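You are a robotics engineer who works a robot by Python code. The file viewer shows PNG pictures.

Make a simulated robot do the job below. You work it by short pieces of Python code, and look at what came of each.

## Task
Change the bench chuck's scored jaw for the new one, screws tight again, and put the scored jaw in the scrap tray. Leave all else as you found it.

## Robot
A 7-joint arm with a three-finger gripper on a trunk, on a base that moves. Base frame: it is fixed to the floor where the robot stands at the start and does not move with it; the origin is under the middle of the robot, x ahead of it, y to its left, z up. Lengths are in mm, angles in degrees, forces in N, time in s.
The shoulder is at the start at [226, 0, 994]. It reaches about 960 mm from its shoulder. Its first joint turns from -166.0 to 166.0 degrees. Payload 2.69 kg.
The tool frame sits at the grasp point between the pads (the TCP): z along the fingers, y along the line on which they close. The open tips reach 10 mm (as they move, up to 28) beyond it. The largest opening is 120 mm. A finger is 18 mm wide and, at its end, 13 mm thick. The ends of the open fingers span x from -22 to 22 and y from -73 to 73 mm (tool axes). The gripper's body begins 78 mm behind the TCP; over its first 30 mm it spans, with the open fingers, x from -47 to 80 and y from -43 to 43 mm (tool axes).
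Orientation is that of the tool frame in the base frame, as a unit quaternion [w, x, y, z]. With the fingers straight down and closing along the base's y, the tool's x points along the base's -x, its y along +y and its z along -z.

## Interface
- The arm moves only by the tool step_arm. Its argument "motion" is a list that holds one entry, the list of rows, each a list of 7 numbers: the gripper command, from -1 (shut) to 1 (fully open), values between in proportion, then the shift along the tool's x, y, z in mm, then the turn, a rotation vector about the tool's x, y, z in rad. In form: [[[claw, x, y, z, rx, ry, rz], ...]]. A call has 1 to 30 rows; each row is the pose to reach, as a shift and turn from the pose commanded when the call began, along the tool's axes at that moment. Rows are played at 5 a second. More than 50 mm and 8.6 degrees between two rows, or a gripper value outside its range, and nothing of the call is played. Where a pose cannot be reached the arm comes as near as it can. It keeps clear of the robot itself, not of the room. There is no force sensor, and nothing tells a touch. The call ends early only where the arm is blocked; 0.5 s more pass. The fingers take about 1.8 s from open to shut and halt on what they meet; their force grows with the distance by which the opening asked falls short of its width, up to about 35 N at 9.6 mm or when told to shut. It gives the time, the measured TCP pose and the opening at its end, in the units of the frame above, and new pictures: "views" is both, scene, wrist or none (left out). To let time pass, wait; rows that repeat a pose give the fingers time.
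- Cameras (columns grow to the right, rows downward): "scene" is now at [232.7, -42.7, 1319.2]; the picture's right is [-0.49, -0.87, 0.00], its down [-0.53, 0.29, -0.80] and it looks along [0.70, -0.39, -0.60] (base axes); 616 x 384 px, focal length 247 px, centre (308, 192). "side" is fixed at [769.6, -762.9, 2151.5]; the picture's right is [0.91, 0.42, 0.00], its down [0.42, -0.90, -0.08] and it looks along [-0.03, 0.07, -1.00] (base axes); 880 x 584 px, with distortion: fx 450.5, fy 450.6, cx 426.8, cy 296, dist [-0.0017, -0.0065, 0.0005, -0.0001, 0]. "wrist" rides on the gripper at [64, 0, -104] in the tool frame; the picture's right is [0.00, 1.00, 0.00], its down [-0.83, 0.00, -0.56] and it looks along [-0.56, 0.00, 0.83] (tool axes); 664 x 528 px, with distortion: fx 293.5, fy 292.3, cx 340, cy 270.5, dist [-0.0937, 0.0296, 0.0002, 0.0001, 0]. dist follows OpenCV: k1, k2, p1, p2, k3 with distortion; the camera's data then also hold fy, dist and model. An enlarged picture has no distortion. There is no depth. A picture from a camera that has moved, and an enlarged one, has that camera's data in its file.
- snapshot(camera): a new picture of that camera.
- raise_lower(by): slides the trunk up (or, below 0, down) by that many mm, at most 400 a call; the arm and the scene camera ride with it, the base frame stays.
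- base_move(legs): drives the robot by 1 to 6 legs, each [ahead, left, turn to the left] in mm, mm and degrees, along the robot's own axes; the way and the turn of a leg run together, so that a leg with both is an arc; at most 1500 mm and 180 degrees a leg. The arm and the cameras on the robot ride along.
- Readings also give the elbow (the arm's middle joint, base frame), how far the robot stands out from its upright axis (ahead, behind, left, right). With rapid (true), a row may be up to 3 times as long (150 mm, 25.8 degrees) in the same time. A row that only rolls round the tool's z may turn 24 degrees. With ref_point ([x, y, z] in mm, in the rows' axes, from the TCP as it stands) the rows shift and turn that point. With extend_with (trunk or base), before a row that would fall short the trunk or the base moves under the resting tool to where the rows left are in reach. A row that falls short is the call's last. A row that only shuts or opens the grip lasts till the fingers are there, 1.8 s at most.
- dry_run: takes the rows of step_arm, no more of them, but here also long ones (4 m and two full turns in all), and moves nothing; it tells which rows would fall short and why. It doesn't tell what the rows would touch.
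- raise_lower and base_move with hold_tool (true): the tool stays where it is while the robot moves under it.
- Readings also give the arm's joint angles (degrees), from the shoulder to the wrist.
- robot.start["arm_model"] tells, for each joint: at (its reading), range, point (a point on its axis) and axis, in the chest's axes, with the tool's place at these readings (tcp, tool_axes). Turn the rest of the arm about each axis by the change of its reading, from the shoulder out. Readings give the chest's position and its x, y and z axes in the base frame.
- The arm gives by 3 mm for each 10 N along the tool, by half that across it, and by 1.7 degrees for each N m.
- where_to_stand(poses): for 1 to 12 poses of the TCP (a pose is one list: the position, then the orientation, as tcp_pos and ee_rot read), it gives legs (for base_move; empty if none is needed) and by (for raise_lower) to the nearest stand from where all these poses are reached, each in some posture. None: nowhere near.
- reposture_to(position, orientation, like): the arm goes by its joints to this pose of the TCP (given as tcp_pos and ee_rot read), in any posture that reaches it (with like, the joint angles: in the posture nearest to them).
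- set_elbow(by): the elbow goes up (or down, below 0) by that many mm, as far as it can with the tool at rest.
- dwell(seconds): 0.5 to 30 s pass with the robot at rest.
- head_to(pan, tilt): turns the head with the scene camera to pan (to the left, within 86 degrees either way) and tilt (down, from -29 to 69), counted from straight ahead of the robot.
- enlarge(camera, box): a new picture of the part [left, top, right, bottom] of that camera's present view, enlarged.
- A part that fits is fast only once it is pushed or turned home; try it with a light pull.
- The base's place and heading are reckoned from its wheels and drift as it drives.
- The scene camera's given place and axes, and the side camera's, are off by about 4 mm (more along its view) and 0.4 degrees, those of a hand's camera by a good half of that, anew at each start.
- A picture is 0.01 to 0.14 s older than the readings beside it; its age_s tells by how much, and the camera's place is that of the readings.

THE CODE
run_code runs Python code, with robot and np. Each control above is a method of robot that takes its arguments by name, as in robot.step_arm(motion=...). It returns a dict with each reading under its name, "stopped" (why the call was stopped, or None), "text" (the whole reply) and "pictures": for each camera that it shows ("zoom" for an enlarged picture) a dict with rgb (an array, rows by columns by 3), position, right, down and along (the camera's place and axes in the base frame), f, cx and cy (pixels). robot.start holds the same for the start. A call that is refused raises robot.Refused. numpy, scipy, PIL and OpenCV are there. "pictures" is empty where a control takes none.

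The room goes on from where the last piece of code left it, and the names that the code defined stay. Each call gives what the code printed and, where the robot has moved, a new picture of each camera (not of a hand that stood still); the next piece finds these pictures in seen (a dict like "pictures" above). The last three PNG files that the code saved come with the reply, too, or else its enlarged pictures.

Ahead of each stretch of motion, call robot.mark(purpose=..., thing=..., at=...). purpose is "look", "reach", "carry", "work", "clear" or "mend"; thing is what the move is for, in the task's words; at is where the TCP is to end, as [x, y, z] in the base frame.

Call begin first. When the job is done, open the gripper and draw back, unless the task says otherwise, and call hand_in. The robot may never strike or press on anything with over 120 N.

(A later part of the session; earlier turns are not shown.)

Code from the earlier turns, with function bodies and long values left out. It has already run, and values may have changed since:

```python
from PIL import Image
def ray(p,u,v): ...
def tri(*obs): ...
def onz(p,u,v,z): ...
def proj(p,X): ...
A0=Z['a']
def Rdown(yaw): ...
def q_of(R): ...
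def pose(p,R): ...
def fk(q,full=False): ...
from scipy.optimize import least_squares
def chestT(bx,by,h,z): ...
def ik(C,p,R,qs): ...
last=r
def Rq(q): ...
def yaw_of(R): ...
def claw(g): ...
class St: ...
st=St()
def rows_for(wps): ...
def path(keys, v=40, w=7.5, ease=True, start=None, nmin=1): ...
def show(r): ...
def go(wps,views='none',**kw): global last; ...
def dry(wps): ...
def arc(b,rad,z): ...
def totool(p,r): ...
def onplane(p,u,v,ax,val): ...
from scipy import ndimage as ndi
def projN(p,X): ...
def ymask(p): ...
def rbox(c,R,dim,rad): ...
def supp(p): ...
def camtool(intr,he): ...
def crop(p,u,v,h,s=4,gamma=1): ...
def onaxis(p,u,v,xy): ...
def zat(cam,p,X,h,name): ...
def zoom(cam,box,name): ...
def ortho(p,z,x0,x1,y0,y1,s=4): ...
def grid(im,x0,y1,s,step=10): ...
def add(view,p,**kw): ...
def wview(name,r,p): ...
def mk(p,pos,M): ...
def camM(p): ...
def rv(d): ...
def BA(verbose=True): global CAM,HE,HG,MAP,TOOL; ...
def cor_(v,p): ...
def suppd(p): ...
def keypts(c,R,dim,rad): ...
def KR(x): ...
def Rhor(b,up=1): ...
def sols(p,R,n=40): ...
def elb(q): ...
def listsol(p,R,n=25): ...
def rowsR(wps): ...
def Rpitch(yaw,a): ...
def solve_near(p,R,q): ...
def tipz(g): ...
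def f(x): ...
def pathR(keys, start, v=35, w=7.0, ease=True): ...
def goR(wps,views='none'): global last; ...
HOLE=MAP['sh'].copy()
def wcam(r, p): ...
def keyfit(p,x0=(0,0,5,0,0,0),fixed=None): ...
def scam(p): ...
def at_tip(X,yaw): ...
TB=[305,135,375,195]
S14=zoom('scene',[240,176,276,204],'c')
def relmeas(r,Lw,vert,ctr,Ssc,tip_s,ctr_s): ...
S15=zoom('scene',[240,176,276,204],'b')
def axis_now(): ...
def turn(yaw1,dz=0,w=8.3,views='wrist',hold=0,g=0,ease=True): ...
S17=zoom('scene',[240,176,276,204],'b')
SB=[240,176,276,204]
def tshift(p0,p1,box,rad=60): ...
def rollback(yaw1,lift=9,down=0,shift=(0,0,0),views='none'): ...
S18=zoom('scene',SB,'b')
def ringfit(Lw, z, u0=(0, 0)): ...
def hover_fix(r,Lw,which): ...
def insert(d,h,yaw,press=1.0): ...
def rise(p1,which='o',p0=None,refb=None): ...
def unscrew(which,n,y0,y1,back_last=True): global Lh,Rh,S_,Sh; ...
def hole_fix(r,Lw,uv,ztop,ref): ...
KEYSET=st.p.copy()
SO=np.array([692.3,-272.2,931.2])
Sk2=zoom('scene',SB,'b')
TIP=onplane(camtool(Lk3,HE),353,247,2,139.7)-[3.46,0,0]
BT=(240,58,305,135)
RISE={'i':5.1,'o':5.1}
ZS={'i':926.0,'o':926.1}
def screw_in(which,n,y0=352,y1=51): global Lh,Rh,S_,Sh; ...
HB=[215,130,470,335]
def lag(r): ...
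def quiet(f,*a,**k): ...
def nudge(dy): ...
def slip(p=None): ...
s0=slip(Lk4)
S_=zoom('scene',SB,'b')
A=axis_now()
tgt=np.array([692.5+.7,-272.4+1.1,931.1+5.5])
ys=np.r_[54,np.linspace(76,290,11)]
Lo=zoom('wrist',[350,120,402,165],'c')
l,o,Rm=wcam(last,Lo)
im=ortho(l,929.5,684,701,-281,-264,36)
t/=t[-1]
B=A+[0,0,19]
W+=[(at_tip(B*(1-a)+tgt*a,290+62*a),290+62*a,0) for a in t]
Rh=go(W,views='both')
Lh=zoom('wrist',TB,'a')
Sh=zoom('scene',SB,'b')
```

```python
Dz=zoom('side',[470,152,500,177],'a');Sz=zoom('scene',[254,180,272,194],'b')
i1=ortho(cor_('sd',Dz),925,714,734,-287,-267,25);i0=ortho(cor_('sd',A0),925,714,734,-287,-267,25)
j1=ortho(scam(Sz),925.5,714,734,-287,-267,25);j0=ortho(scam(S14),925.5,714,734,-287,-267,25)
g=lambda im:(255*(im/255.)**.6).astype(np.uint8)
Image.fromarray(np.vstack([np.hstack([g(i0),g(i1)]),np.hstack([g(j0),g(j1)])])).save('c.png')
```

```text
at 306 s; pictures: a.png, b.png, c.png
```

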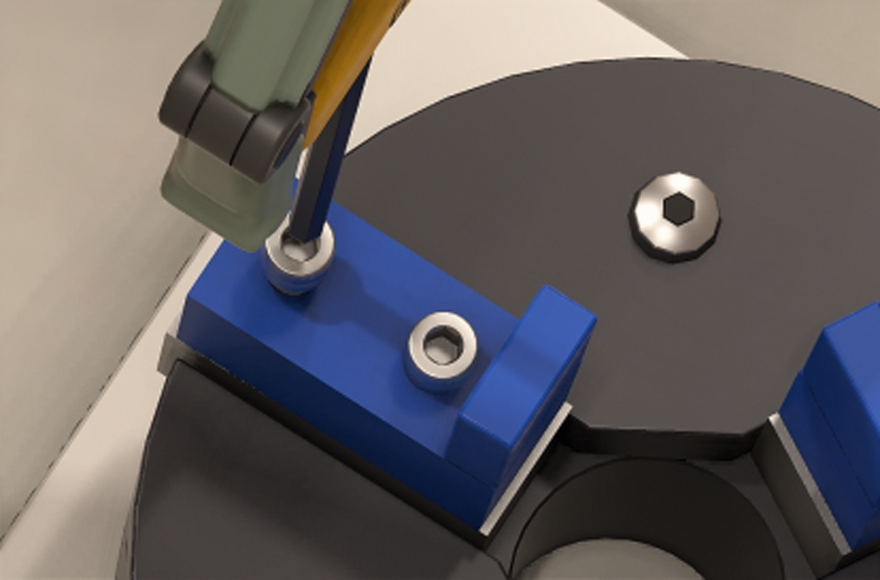

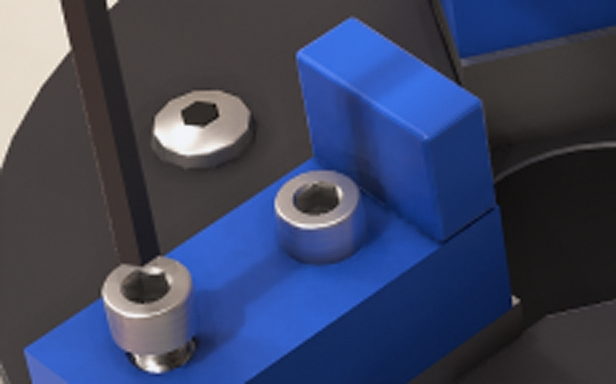

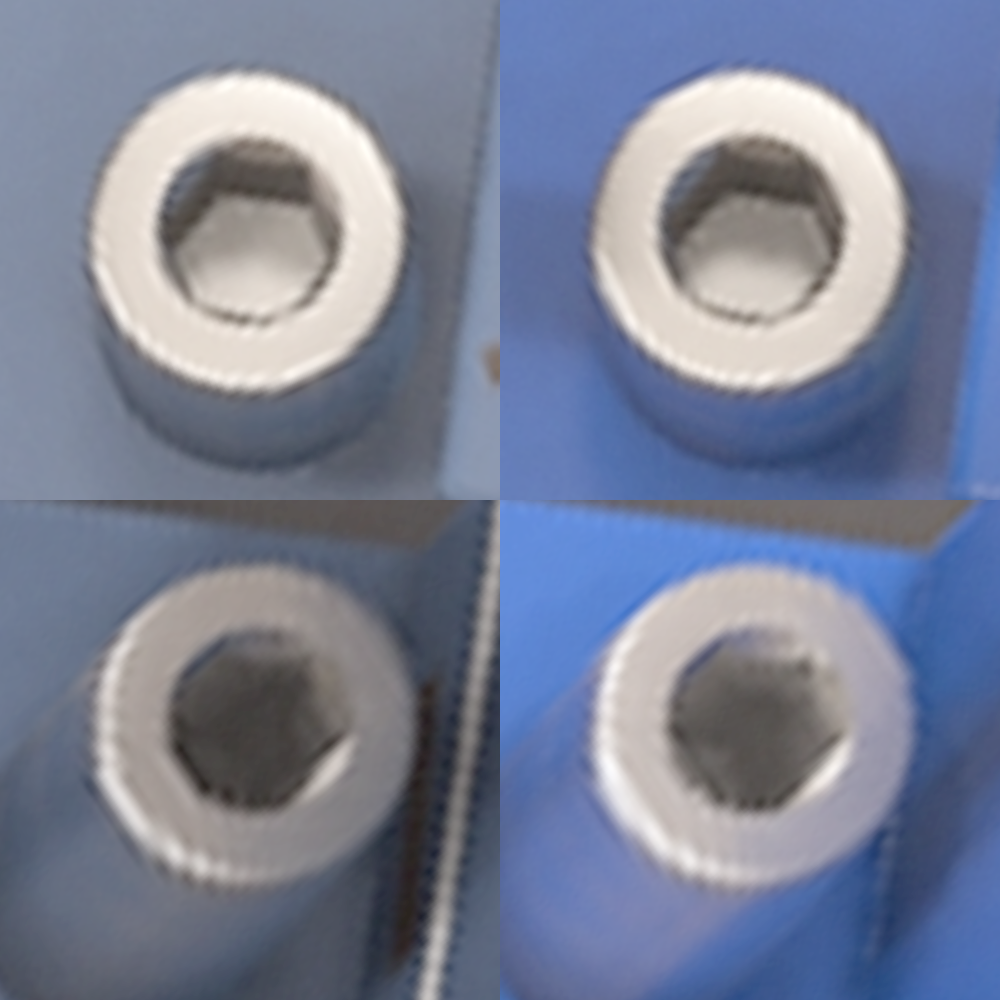

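```python
def lk(p0,p1,mask,x0=(0,0),ch=None):
    def G(p):
        im=p['rgb'].astype(float);return ndi.gaussian_filter(im[...,0] if ch is None else im[...,ch],1.0)
    g0,g1=G(p0),G(p1);v,u=np.nonzero(mask);t=g0[v,u];g1=ndi.spline_filter(g1)
    def f(x): return (x[2]*ndi.map_coordinates(g1,[v+x[1],u+x[0]],order=3,prefilter=False)+x[3]-t)
    s=least_squares(f,[*x0,1,0],loss='soft_l1',f_scale=6,diff_step=None,x_scale=[1,1,.1,10]);return s.x[:2]
V,U=np.mgrid[:384,:616]
def ringmask(cu,cv): 
    e=((U-cu)/38.)**2+((V-cv)/27.)**2;return (e<1.18)&(e>.2)&(V>cv+2)
mo,mi=ringmask(242,251),ringmask(383,153);mb=((U-285)/50.)**2+((V-95)/42.)**2<1
s=scam(S14);eo=proj(s,SO*[1,1,0]+[0,0,927])-proj(s,SO*[1,1,0]+[0,0,926])
def rel(p1,g_o,g_i=0):
    b=lk(S14,p1,mb&(U>255)&(U<325),tshift(S14,p1,BT,22)[0]);do=lk(S14,p1,mo,b+eo*g_o)-b;di=lk(S14,p1,mi,b+eo*g_i)-b
    return round(do@eo/(eo@eo),3),round(di@eo/(eo@eo),3),np.round(do-eo*(do@eo)/(eo@eo),2)
print('0 deg key in',rel(S15,0));print('300 key in',rel(S17,1));print('300 hover',rel(S18,1));print('loose both',rel(Sk2,5,5));print('inner tight',rel(Sh,5,0));print(eo)
```

```text
0 deg key in (np.float64(-0.106), np.float64(0.0), array([ 0.31, -0.07]))
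300 key in (np.float64(0.85), np.float64(0.019), array([ 0.39, -0.09]))
300 hover (np.float64(1.083), np.float64(0.069), array([-0.14,  0.03]))
loose both (np.float64(4.943), np.float64(4.874), array([-0.2 ,  0.04]))
inner tight (np.float64(4.985), np.float64(-0.01), array([ 0.01, -0.  ]))
[-0.94 -4.12]
at 306 s; pictures: none, as the robot has not moved
```

```python
d,h,s=hover_fix(Rh,Lh,'o')
print(d,h,s)
if s>10 and np.linalg.norm(d)<2.8:
    r,o=insert(d,h,356.5,press=1.5)
    print('depth',ZS['o']+RISE['o']-(o[2]-TIP[2]), r['joints'] if 'joints' in r else '')
    L_=zoom('wrist',TB,'a');S_=zoom('scene',SB,'b');print(rise(S_,'o',refb=BT))
```

```text
hover height 7.0 offset [-0.27 -0.63] score 14.3
[-0.27 -0.63  0.  ] 6.974177128413714 14.342413543532704
t 307.1 stopped None tcp [691.9, -275.0, 1066.8] err [-1.01 -1.81  3.97] yaw 356.56 (cmd 356.5 ) tilt [0.24 0.45] gap 83.7 q [-113.6, 110.6, 68.4, 91.8, 67.8, 109.2, -170.7] chest [317.8, -654.3, 1030.4]
depth 4.051117528040095 
(4.8, array([ 0.3, -0.1]), 0.89)
at 307 s; pictures: scene, wrist, side, a.png, b.png
```

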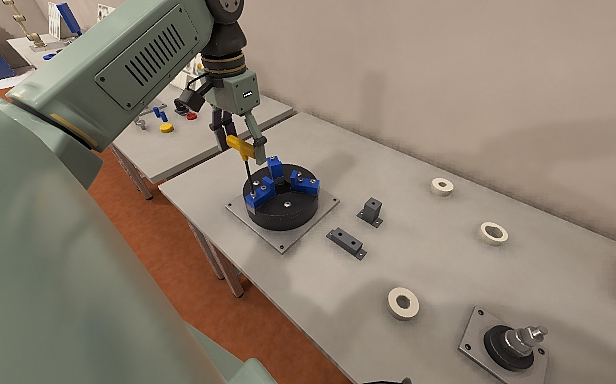

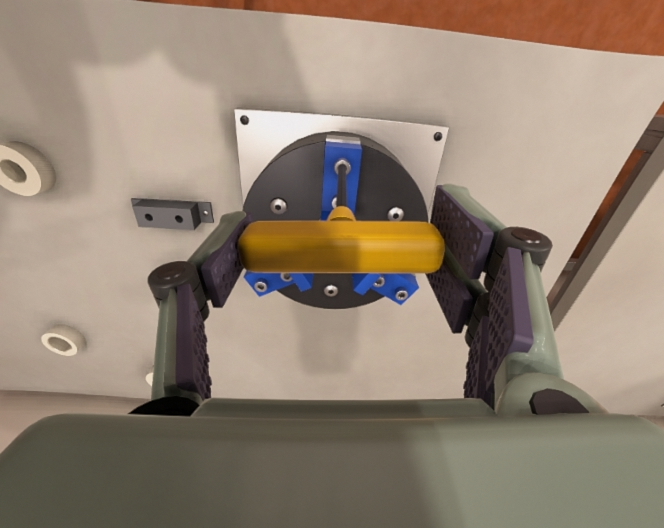

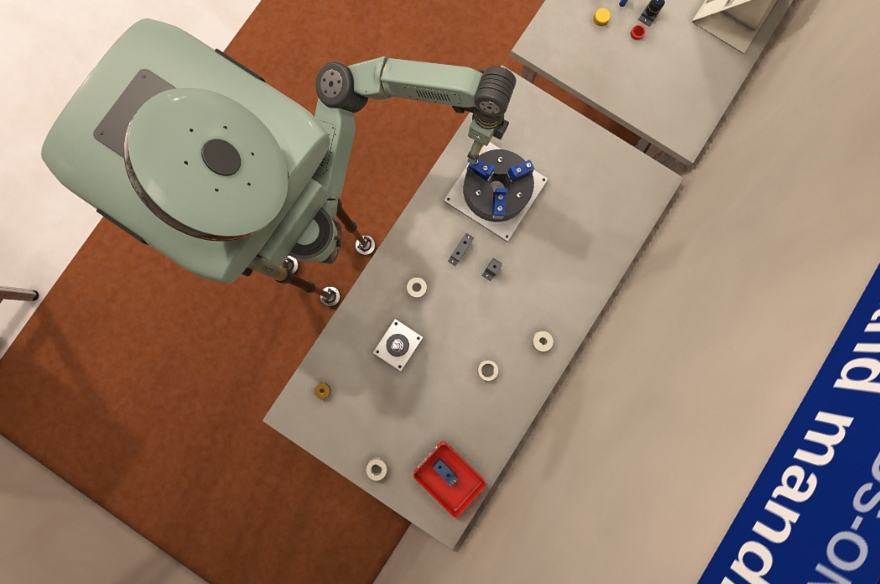

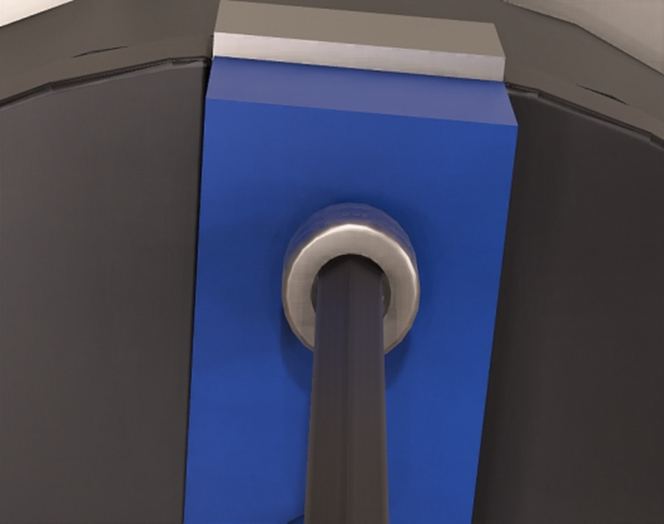

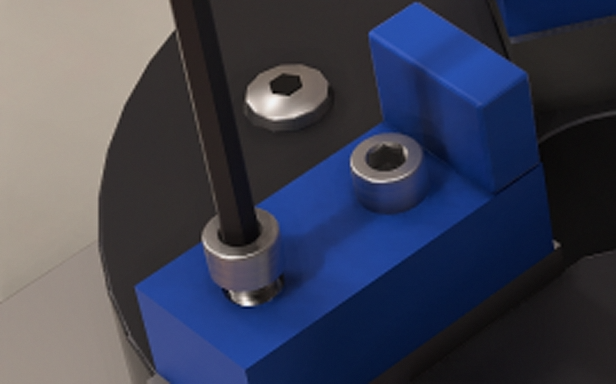

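```python
r=turn(51,dz=-1.05,w=21,views='scene');S_=zoom('scene',SB,'b');x=rise(S_,'o',refb=BT);print('RISE',x,'lag',lag(r))
```

```text
t 310.8 stopped None tcp [691.7, -273.6, 1066.6] err [-2.24 -0.92  4.82] yaw 51.18 (cmd 51.0 ) tilt [0.16 0.46] gap 83.7 q [-113.1, 109.8, 67.9, 91.6, 68.6, 110.0, 134.3] chest [317.9, -654.3, 1030.1]
RISE (3.78, array([ 0.3, -0.1]), 0.93) lag 0.18349460058570344
at 311 s; pictures: scene, wrist, side, b.png
```

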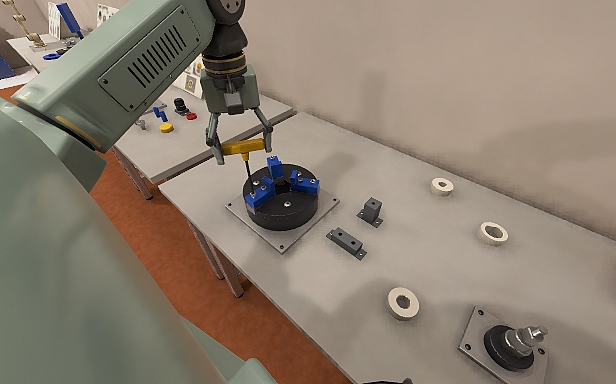

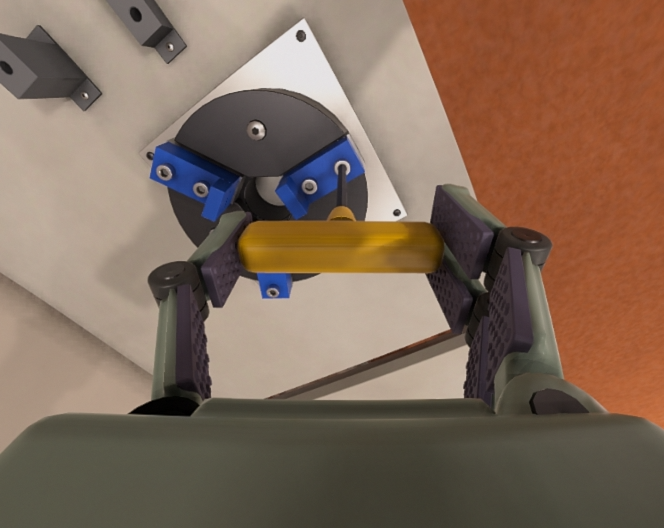

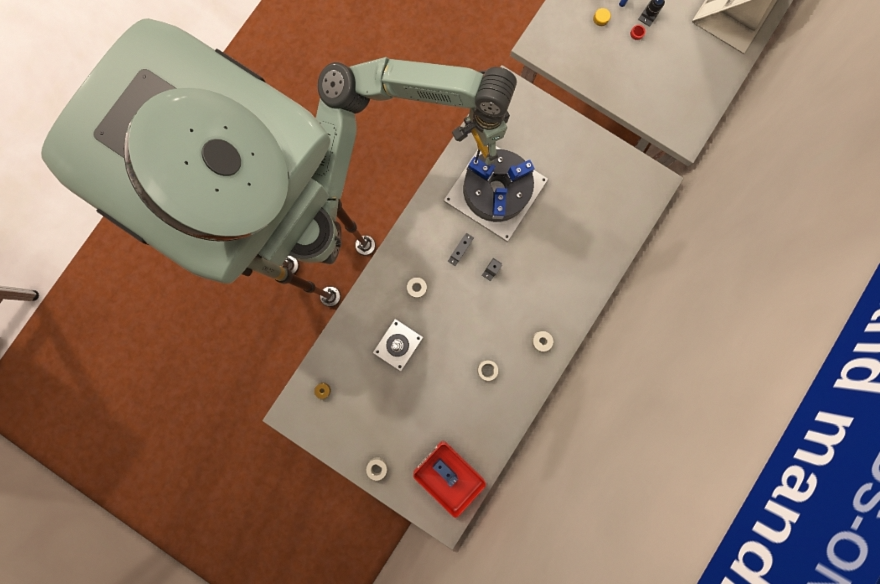

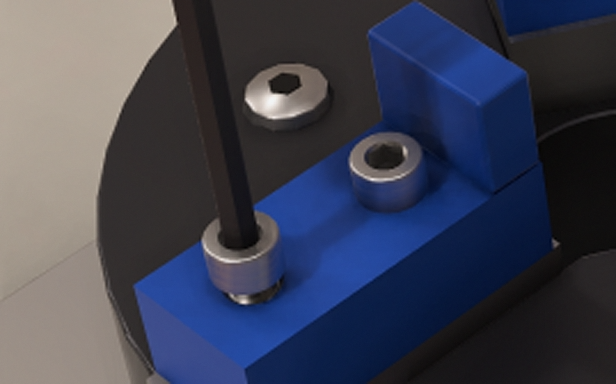

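```python
screw_in('o',4)
```

```text
t 314.8 stopped None tcp [691.8, -273.9, 1073.0] err [-1.01 -0.72  0.22] yaw 351.98 (cmd 352.0 ) tilt [-0.22  0.13] gap 83.7 q [-113.5, 111.6, 68.5, 90.8, 66.9, 109.7, -165.7] chest [318.2, -654.2, 1030.7]
  rise (3.74, array([-0.1,  0. ]), 0.93)
  hover height 3.9 offset [0.76 0.4 ] score 14.1
t 315.9 stopped None tcp [692.3, -272.7, 1064.4] err [-1.27  0.09  1.56] yaw 351.85 (cmd 352.0 ) tilt [-0.1   0.24] gap 83.7 q [-113.5, 111.0, 69.1, 91.5, 67.4, 109.0, -165.8] chest [318.0, -654.3, 1030.8]
  depth 4.4
t 319.5 stopped None tcp [693.3, -272.2, 1064.8] err [-1.41  0.08  3.01] yaw 51.08 (cmd 51.0 ) tilt [-0.1   0.21] gap 83.7 q [-112.7, 109.4, 67.6, 91.3, 69.0, 110.7, 134.3] chest [318.4, -655.9, 1027.9]
RISE (2.94, array([ 0.2, -0.1]), 0.93)
t 323.2 stopped None tcp [692.1, -272.4, 1074.6] err [-1.47  0.39  1.81] yaw 352.09 (cmd 352.0 ) tilt [0. 0.] gap 83.7 q [-112.8, 110.4, 67.5, 90.4, 67.9, 110.8, -166.2] chest [318.2, -655.3, 1030.9]
  rise (2.8, array([ 0.2, -0.1]), 0.96)
  hover height 4.8 offset [-1.2   0.51] score 14.7
t 324.5 stopped None tcp [691.7, -272.4, 1063.8] err [-0.67 -0.13  1.85] yaw 351.85 (cmd 352.0 ) tilt [ 0.33 -0.14] gap 83.7 q [-113.8, 110.8, 68.8, 91.5, 67.3, 108.9, -165.6] chest [317.8, -656.0, 1029.3]
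  depth 4.4
t 328.1 stopped None tcp [692.2, -273.1, 1063.3] err [-1.31 -1.33  2.4 ] yaw 50.93 (cmd 51.0 ) tilt [0.16 0.2 ] gap 83.7 q [-113.3, 110.0, 68.3, 91.5, 68.2, 109.6, 134.9] chest [317.7, -656.0, 1029.2]
RISE (1.82, array([ 0.3, -0.1]), 0.95)
t 332.1 stopped None tcp [691.0, -271.6, 1072.7] err [-1.37  0.67  0.8 ] yaw 351.98 (cmd 352.0 ) tilt [-0.22  0.13] gap 83.7 q [-113.5, 111.4, 68.6, 90.6, 67.1, 109.7, -165.6] chest [319.1, -655.5, 1030.4]
  rise (1.68, array([ 0., -0.]), 0.96)
  hover height 5.0 offset [ 1.26 -0.68] score 14.6
t 333.3 stopped None tcp [693.4, -273.1, 1063.7] err [-0.23 -0.14  2.78] yaw 351.85 (cmd 352.0 ) tilt [-0.1   0.24] gap 83.7 q [-113.2, 110.1, 68.5, 91.7, 68.2, 109.7, -166.3] chest [319.0, -655.7, 1030.2]
  depth 4.3
t 336.9 stopped None tcp [693.9, -273.6, 1062.1] err [-0.86 -1.15  2.23] yaw 51.18 (cmd 51.0 ) tilt [0.11 0.31] gap 83.7 q [-112.9, 109.4, 67.8, 91.6, 69.0, 110.3, 134.2] chest [318.2, -655.1, 1028.3]
RISE (0.82, array([ 0.1, -0. ]), 0.95)
t 340.8 stopped None tcp [693.5, -273.8, 1071.2] err [-0.13 -0.84  0.33] yaw 352.2 (cmd 352.0 ) tilt [ 0.11 -0.01] gap 83.7 q [-112.8, 110.1, 67.5, 90.8, 68.2, 110.7, -166.4] chest [318.5, -654.9, 1030.7]
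  rise (0.73, array([ 0.1, -0. ]), 0.97)
  hover height 4.4 offset [-1.25  0.72] score 14.5
near seat
at 341 s; pictures: scene, wrist, side, b.png, a.png, c.png
```

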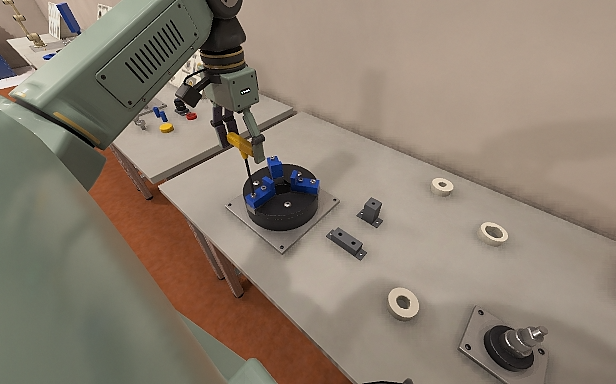

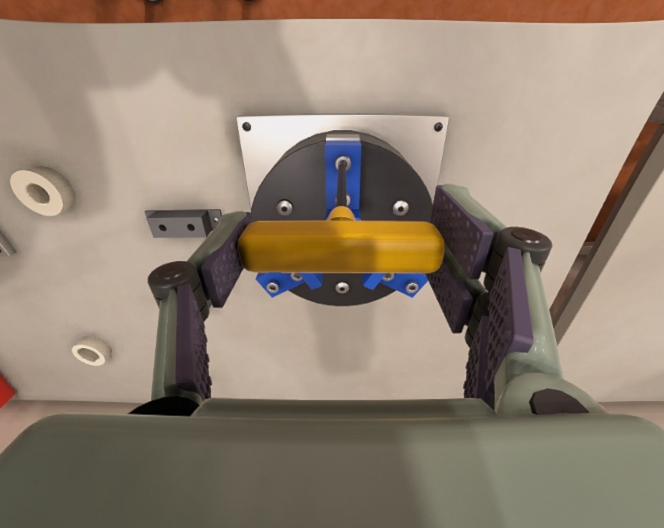

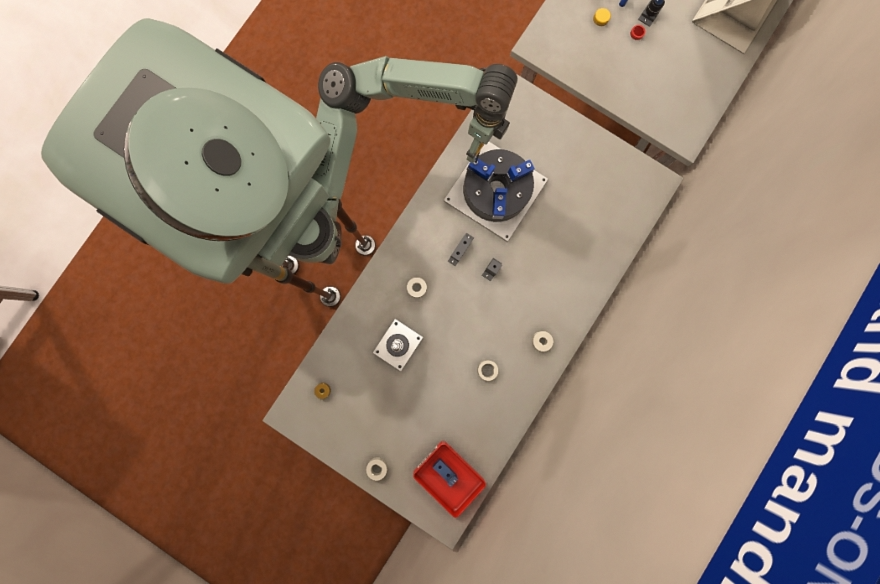

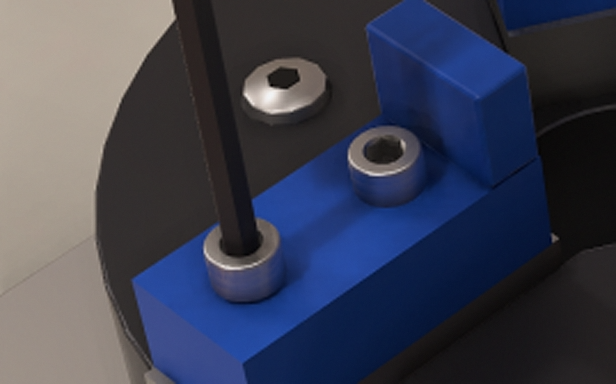

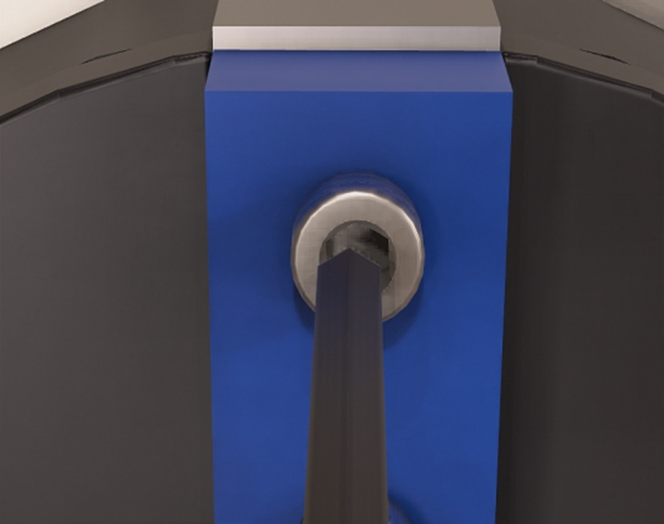

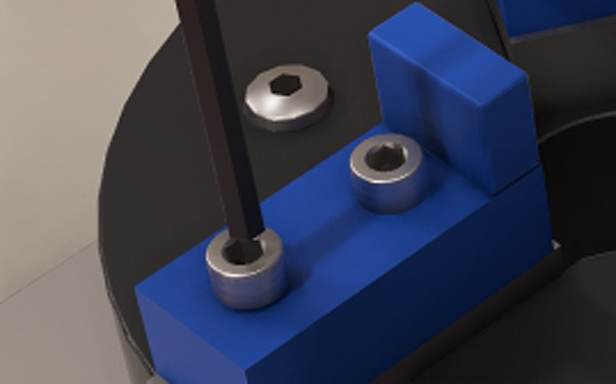

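```python
d,h,s=hover_fix(Rh,Lh,'o')
r,o=insert(d,h,352,press=1.5);dep=ZS['o']+RISE['o']-(o[2]-TIP[2]);print('depth',dep)
if dep>3.2:
    r=turn(95,dz=-0.85,w=20,views='scene');S_=zoom('scene',SB,'b');print('RISE',rise(S_,'o',refb=BT),'lag',lag(r),'slip',slip())
```

```text
hover height 4.4 offset [-1.25  0.72] score 14.5
t 342.0 stopped None tcp [691.4, -274.3, 1062.4] err [-0.98 -2.07  2.47] yaw 351.98 (cmd 352.0 ) tilt [0.47 0.08] gap 83.7 q [-114.1, 110.4, 68.8, 92.1, 67.6, 108.5, -166.0] chest [318.4, -655.0, 1030.3]
depth 4.198318231000485
t 345.2 stopped None tcp [691.9, -271.6, 1061.5] err [-1.85 -0.79  2.42] yaw 95.43 (cmd 95.0 ) tilt [0.4 0.1] gap 83.7 q [-113.6, 109.7, 68.6, 91.9, 68.3, 109.1, 90.5] chest [317.3, -655.3, 1031.0]
RISE (-0.13, array([ 0.6, -0.1]), 0.96) lag 0.4292832911388018 slip (-0.09, 8.39)
at 345 s; pictures: scene, wrist, side, b.png
```

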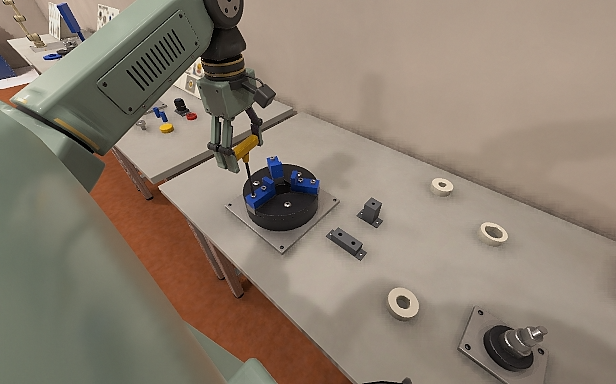

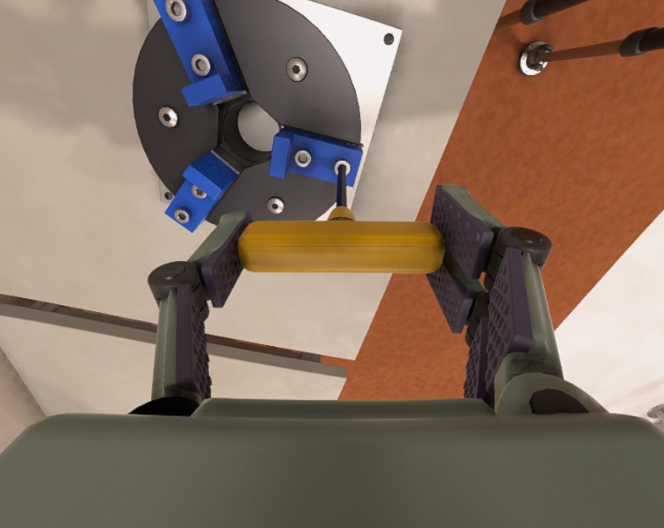

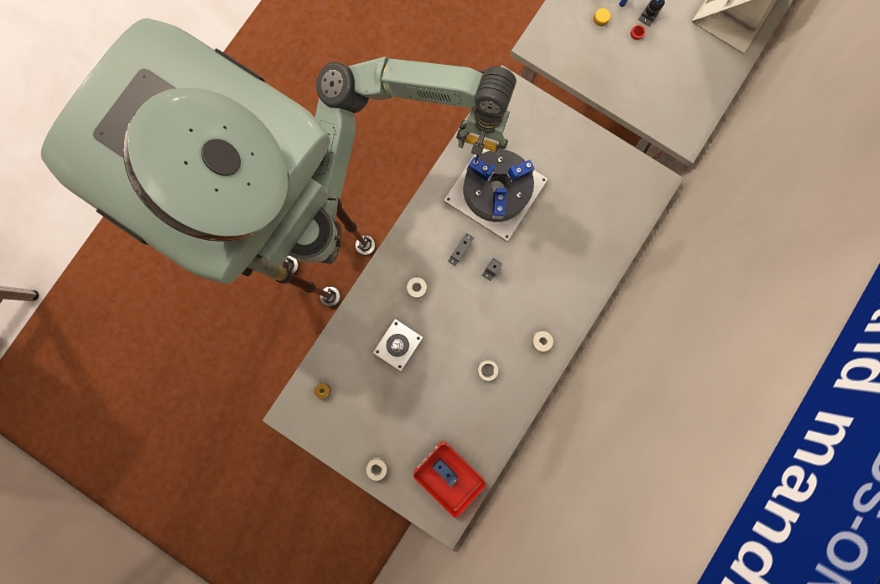

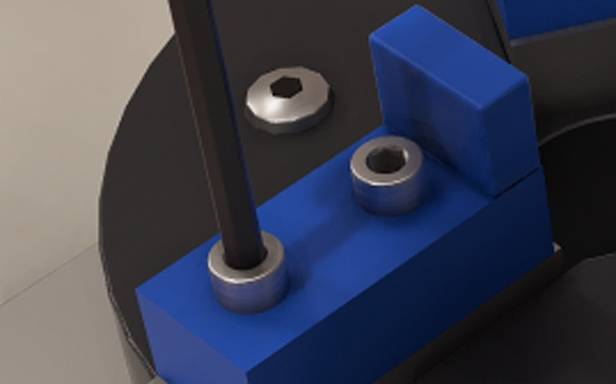

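```python
r,l,s=nudge(-35)
```

```text
cmd 60.0 lag 1.75 slip (-0.0, 8.35) gap 83.7 z 1061.4 stopped None
at 346 s; pictures: scene, wrist, side, 499_zoom.png
```

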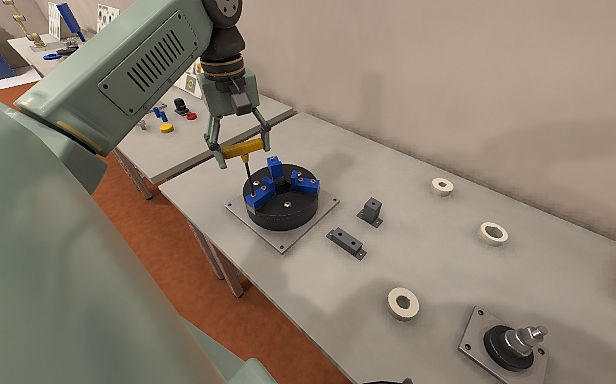

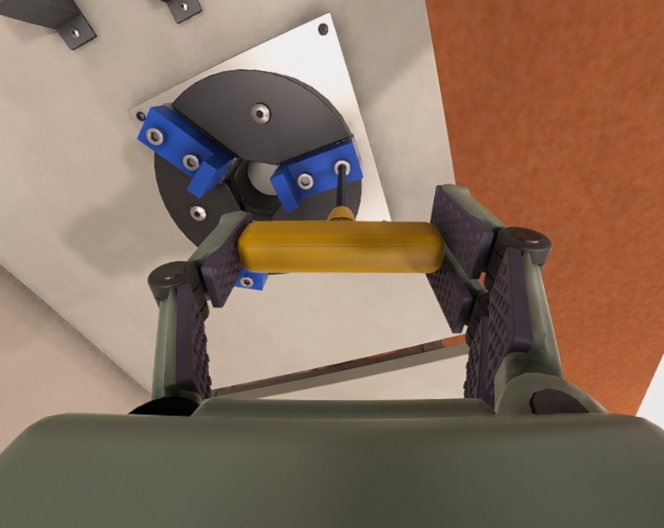

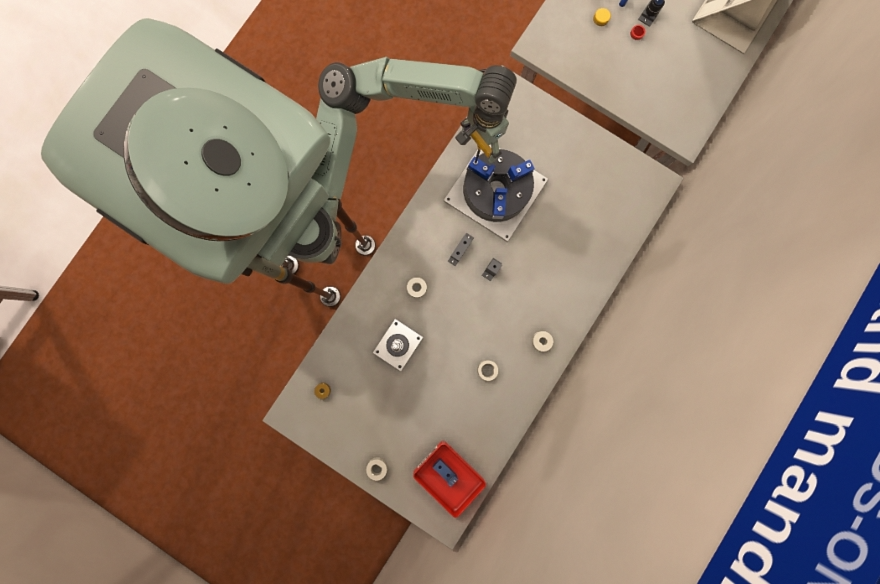

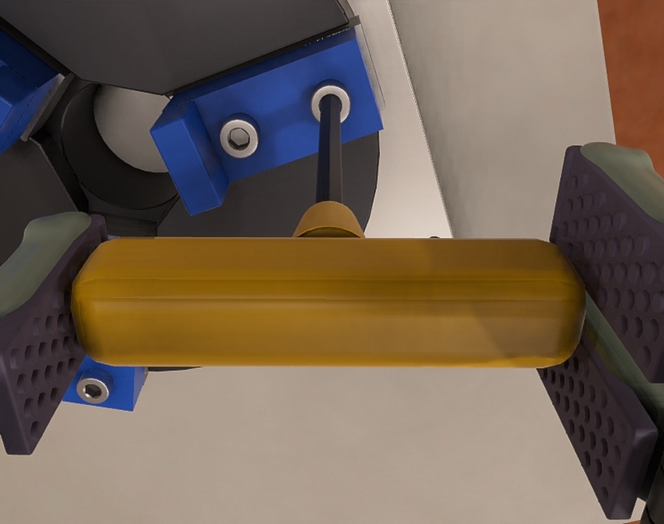

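```python
r,l,s=nudge(-22)
S_=zoom('scene',SB,'b');print(rise(S_,'o',refb=BT),rise(S_,'i',refb=BT))
```

```text
cmd 38.0 lag 2.6 slip (0.09, 8.37) gap 83.7 z 1061.4 stopped None
(-0.11, array([ 0.2, -0. ]), 0.96) (-0.08, array([ 0.1, -0. ]), 0.98)
at 348 s; pictures: scene, wrist, side, b.png
```

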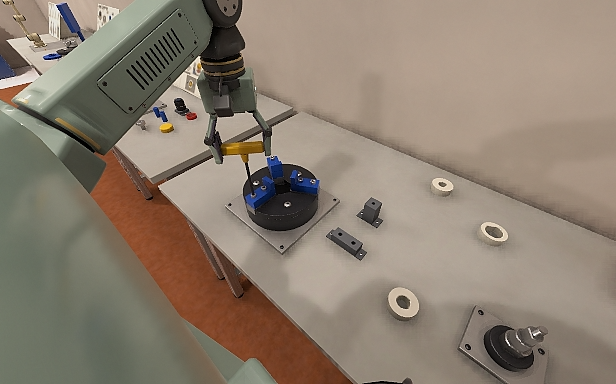

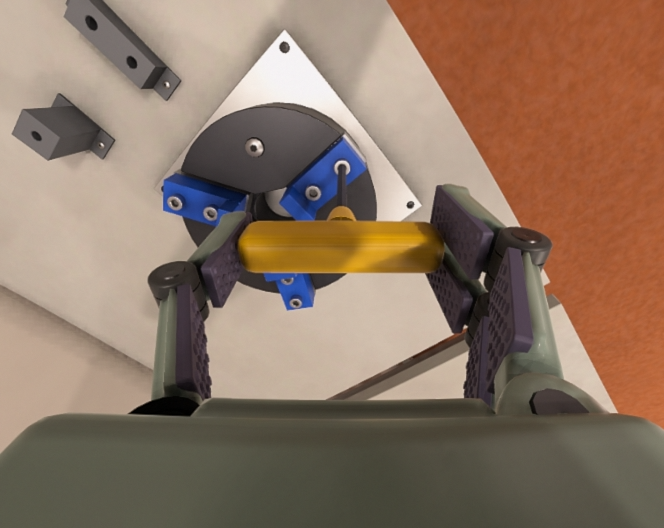

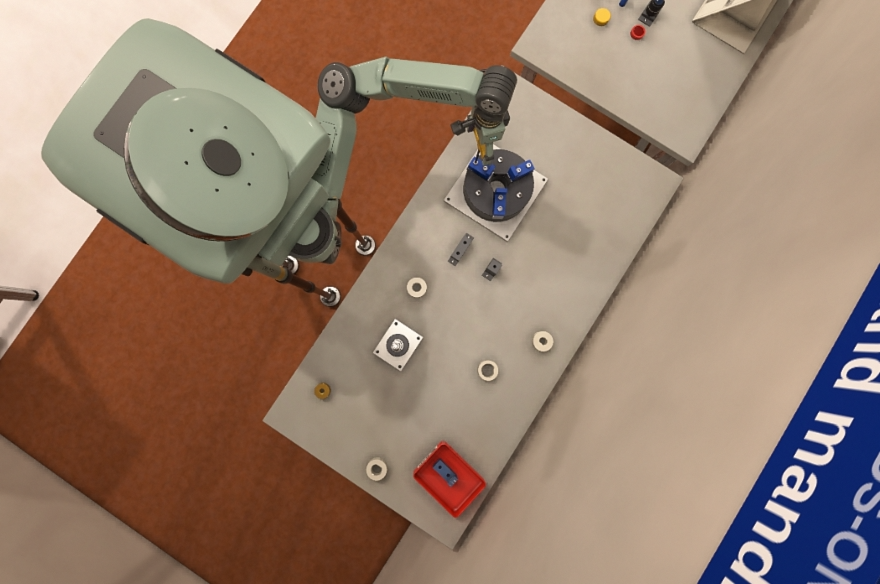

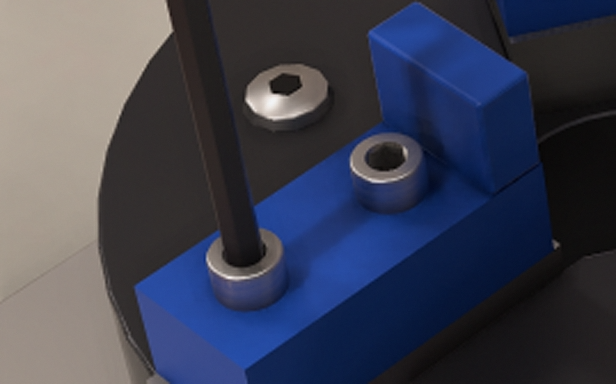

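```python
A=axis_now();print(A,HOLE,KEYSET)
y0=41.
W=[(at_tip(A+[0,0,dz],y0),y0,0) for dz in (0.5,5,14,27)]
E=HOLE+[0.5,0.7,9]
n=20
u=np.arange(1,n+1)/n
wt=np.ones(n);wt[0]=.3;wt[1]=.7;wt[-4:]=[.9,.65,.35,.12];f=np.cumsum(wt)/wt.sum()
wy=np.ones(n);wy[0]=.5;wy[-4:]=[.9,.7,.4,.15];fy=np.cumsum(wy)/wy.sum()
zs=np.interp(np.arange(1,n+1),[0,1,2,3,10,12,14,16,18,19,20],[A[2]+27,957,963,965,965,958,944,926,904,893,E[2]])
for a,b,z in zip(f,fy,zs):
    X=A+(E-A)*a;X[2]=z;yw=y0+(172-y0)*b
    W.append((at_tip(X,yw),yw,0))
for w in W: print(np.round(w[0],1),round(w[1],1),'tip z',round(w[0][2]-TIP[2],1))
print(dry(W))
```

```text
[ 692.5  -270.98  919.18] [ 867.64 -508.77  878.18] [ 868.71 -506.96  962.53]
[ 693.4 -271.9 1059.4] 41.0 tip z 919.7
[ 693.4 -271.9 1063.9] 41.0 tip z 924.2
[ 693.4 -271.9 1072.9] 41.0 tip z 933.2
[ 693.4 -271.9 1085.9] 41.0 tip z 946.2
[ 696.5 -276.  1096.7] 44.7 tip z 957.0
[ 703.8 -285.6 1102.7] 52.1 tip z 963.0
[ 714.3 -299.4 1104.7] 59.6 tip z 965.0
[ 724.6 -313.2 1104.7] 67.0 tip z 965.0
[ 735.  -327.  1104.7] 74.4 tip z 965.0
[ 745.4 -340.8 1104.7] 81.8 tip z 965.0
[ 755.7 -354.5 1104.7] 89.2 tip z 965.0
[ 766.  -368.3 1104.7] 96.7 tip z 965.0
[ 776.3 -382.1 1104.7] 104.1 tip z 965.0
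[ 786.5 -395.8 1104.7] 111.5 tip z 965.0
[ 796.8 -409.6 1101.2] 118.9 tip z 961.5
[ 807.  -423.4 1097.7] 126.4 tip z 958.0
[ 817.2 -437.2 1090.7] 133.8 tip z 951.0
[ 827.4 -451.1 1083.7] 141.2 tip z 944.0
[ 837.6 -464.9 1074.7] 148.6 tip z 935.0
[ 847.8 -478.8 1065.7] 156.0 tip z 926.0
[ 856.9 -491.3 1054.7] 162.7 tip z 915.0
[ 863.5 -500.3 1043.7] 167.9 tip z 904.0
[ 867.1 -505.1 1032.7] 170.9 tip z 893.0
[ 868.3 -506.8 1026.9] 172.0 tip z 887.2
every row is in reach
None
at 348 s; pictures: scene, wrist, side
```

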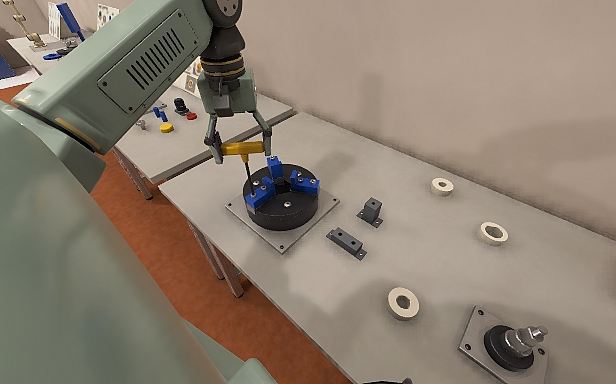

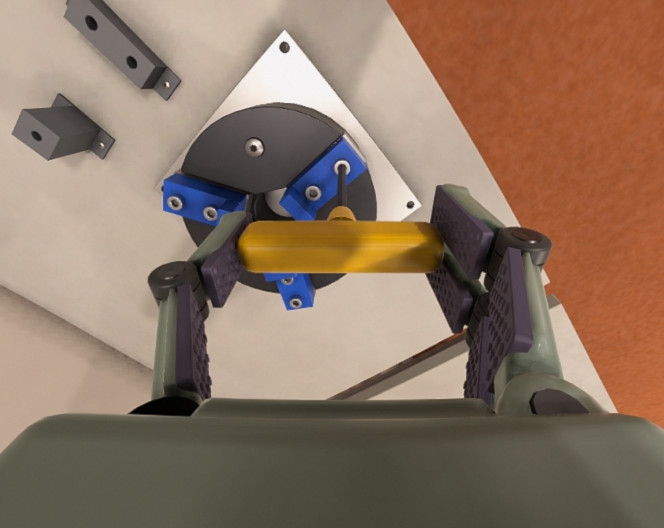

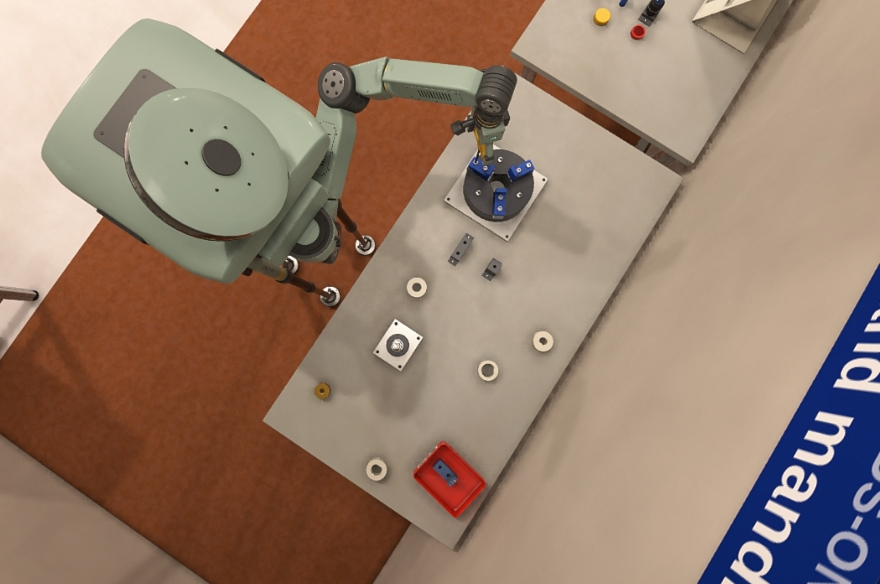

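```python
robot.mark(purpose='carry',thing='key, back to its stand',at=[float(x) for x in KEYSET])
Rh=go(W,views='both');Lh=zoom('wrist',TB,'a')
l,o,Rm=wcam(Rh,Lh);print(o,o[2]-TIP[2]-HOLE[2])
```

```text
t 352.8 stopped None tcp [866.9, -508.1, 1028.6] err [-1.36 -1.28  1.72] yaw 171.98 (cmd 172.0 ) tilt [-0.23  0.02] gap 84.1 q [-81.2, 112.7, 74.7, 96.3, 65.2, 101.7, -21.0] chest [317.8, -655.0, 1029.7]
[ 867.05 -508.53 1028.24] 10.361882337567181
at 353 s; pictures: scene, wrist, side, a.png
```

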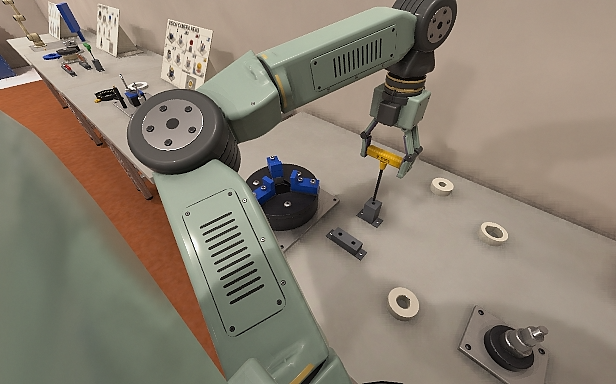

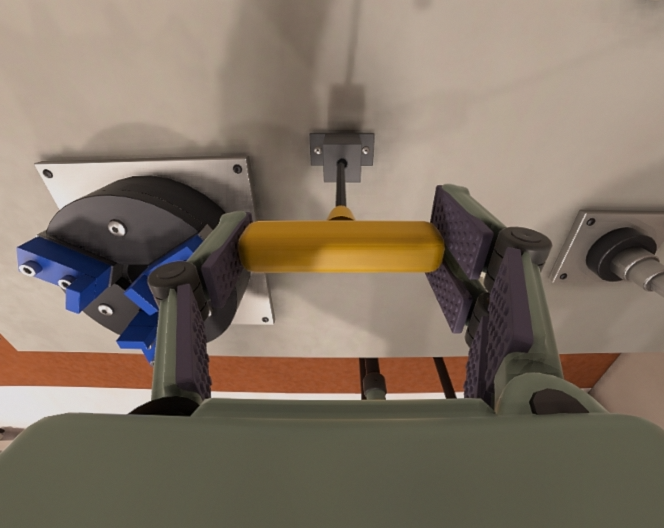

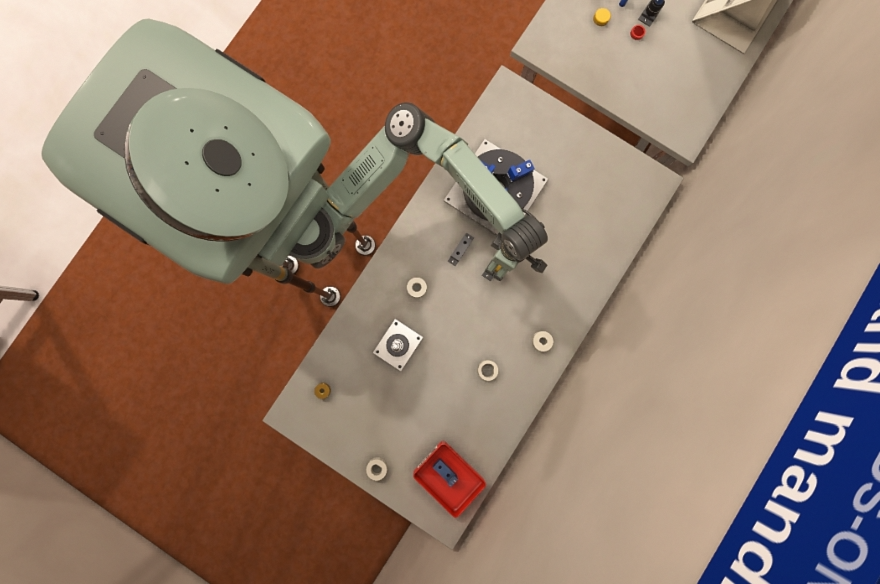

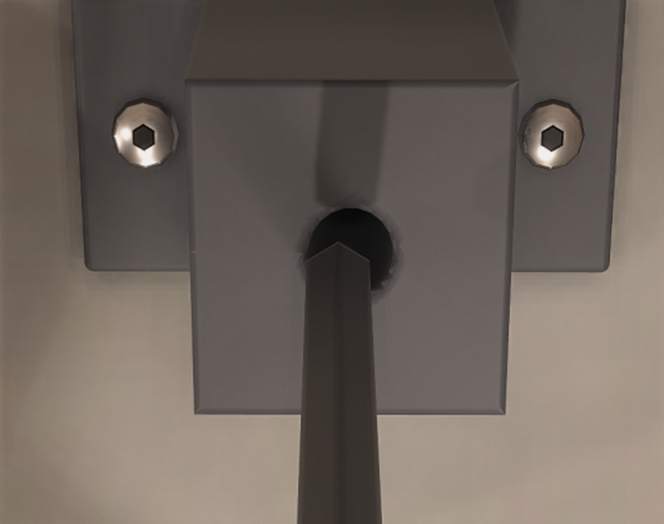

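```python
ct=camtool(Lh,HE)
a0=onplane(ct,349.5,248,2,TIP[2]);a1=onplane(ct,339,242,2,TIP[2]);print(a0,a1,a1-a0)
TIP2=np.array(TIP)+np.r_[(a1-a0)[:2],0];print(TIP2)
d,o=hole_fix(Rh,Lh,(350.5,250),HOLE[2],TIP2)
print(slip(), st.p, KEYSET)
```

```text
[  3.42   0.93 139.7 ] [  3.97  -0.07 139.7 ] [ 0.55 -1.    0.  ]
[  0.6    0.26 139.7 ]
hole in tool [  0.79   1.11 150.06] offset [ 0.07 -0.87  0.  ] tool [ 867.05 -508.53 1028.24]
(0.31, 8.52) [ 868.26 -506.82 1026.88] [ 868.71 -506.96  962.53]
at 353 s; pictures: 510_zoom.png
```

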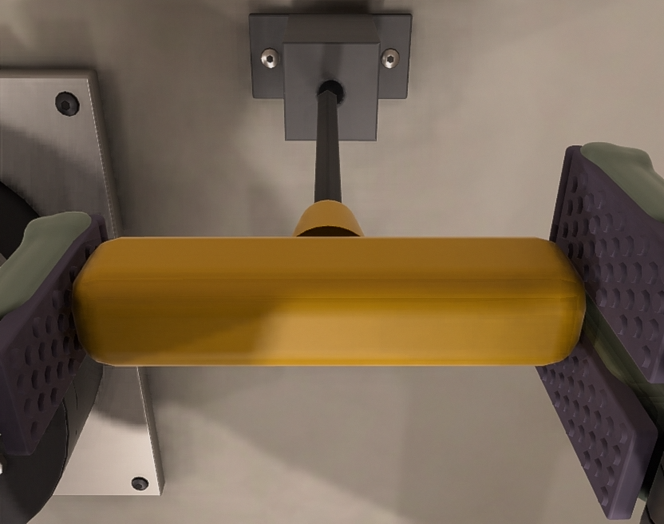

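```python
p0=st.p+d;D=o[2]-962.9
W=[(p0-[0,0,x],172,0) for x in (3,7,11,16,25,38,51,60,D)]
r=go(W,views='both');L_=zoom('wrist',HB,'a');print(wcam(r,r['pictures']['wrist'])[1],slip(L_))
S_=zoom('scene',[330,160,430,240],'b')
```

```text
t 354.9 stopped None tcp [867.0, -506.5, 962.1] err [-1.34  1.19  0.56] yaw 171.98 (cmd 172.0 ) tilt [-0.23  0.02] gap 84.1 q [-82.2, 108.2, 79.4, 102.0, 69.8, 96.2, -22.9] chest [317.9, -655.0, 1029.7]
[ 867.77 -507.67  962.23] (0.29, 8.54)
at 355 s; pictures: scene, wrist, side, a.png, b.png
```

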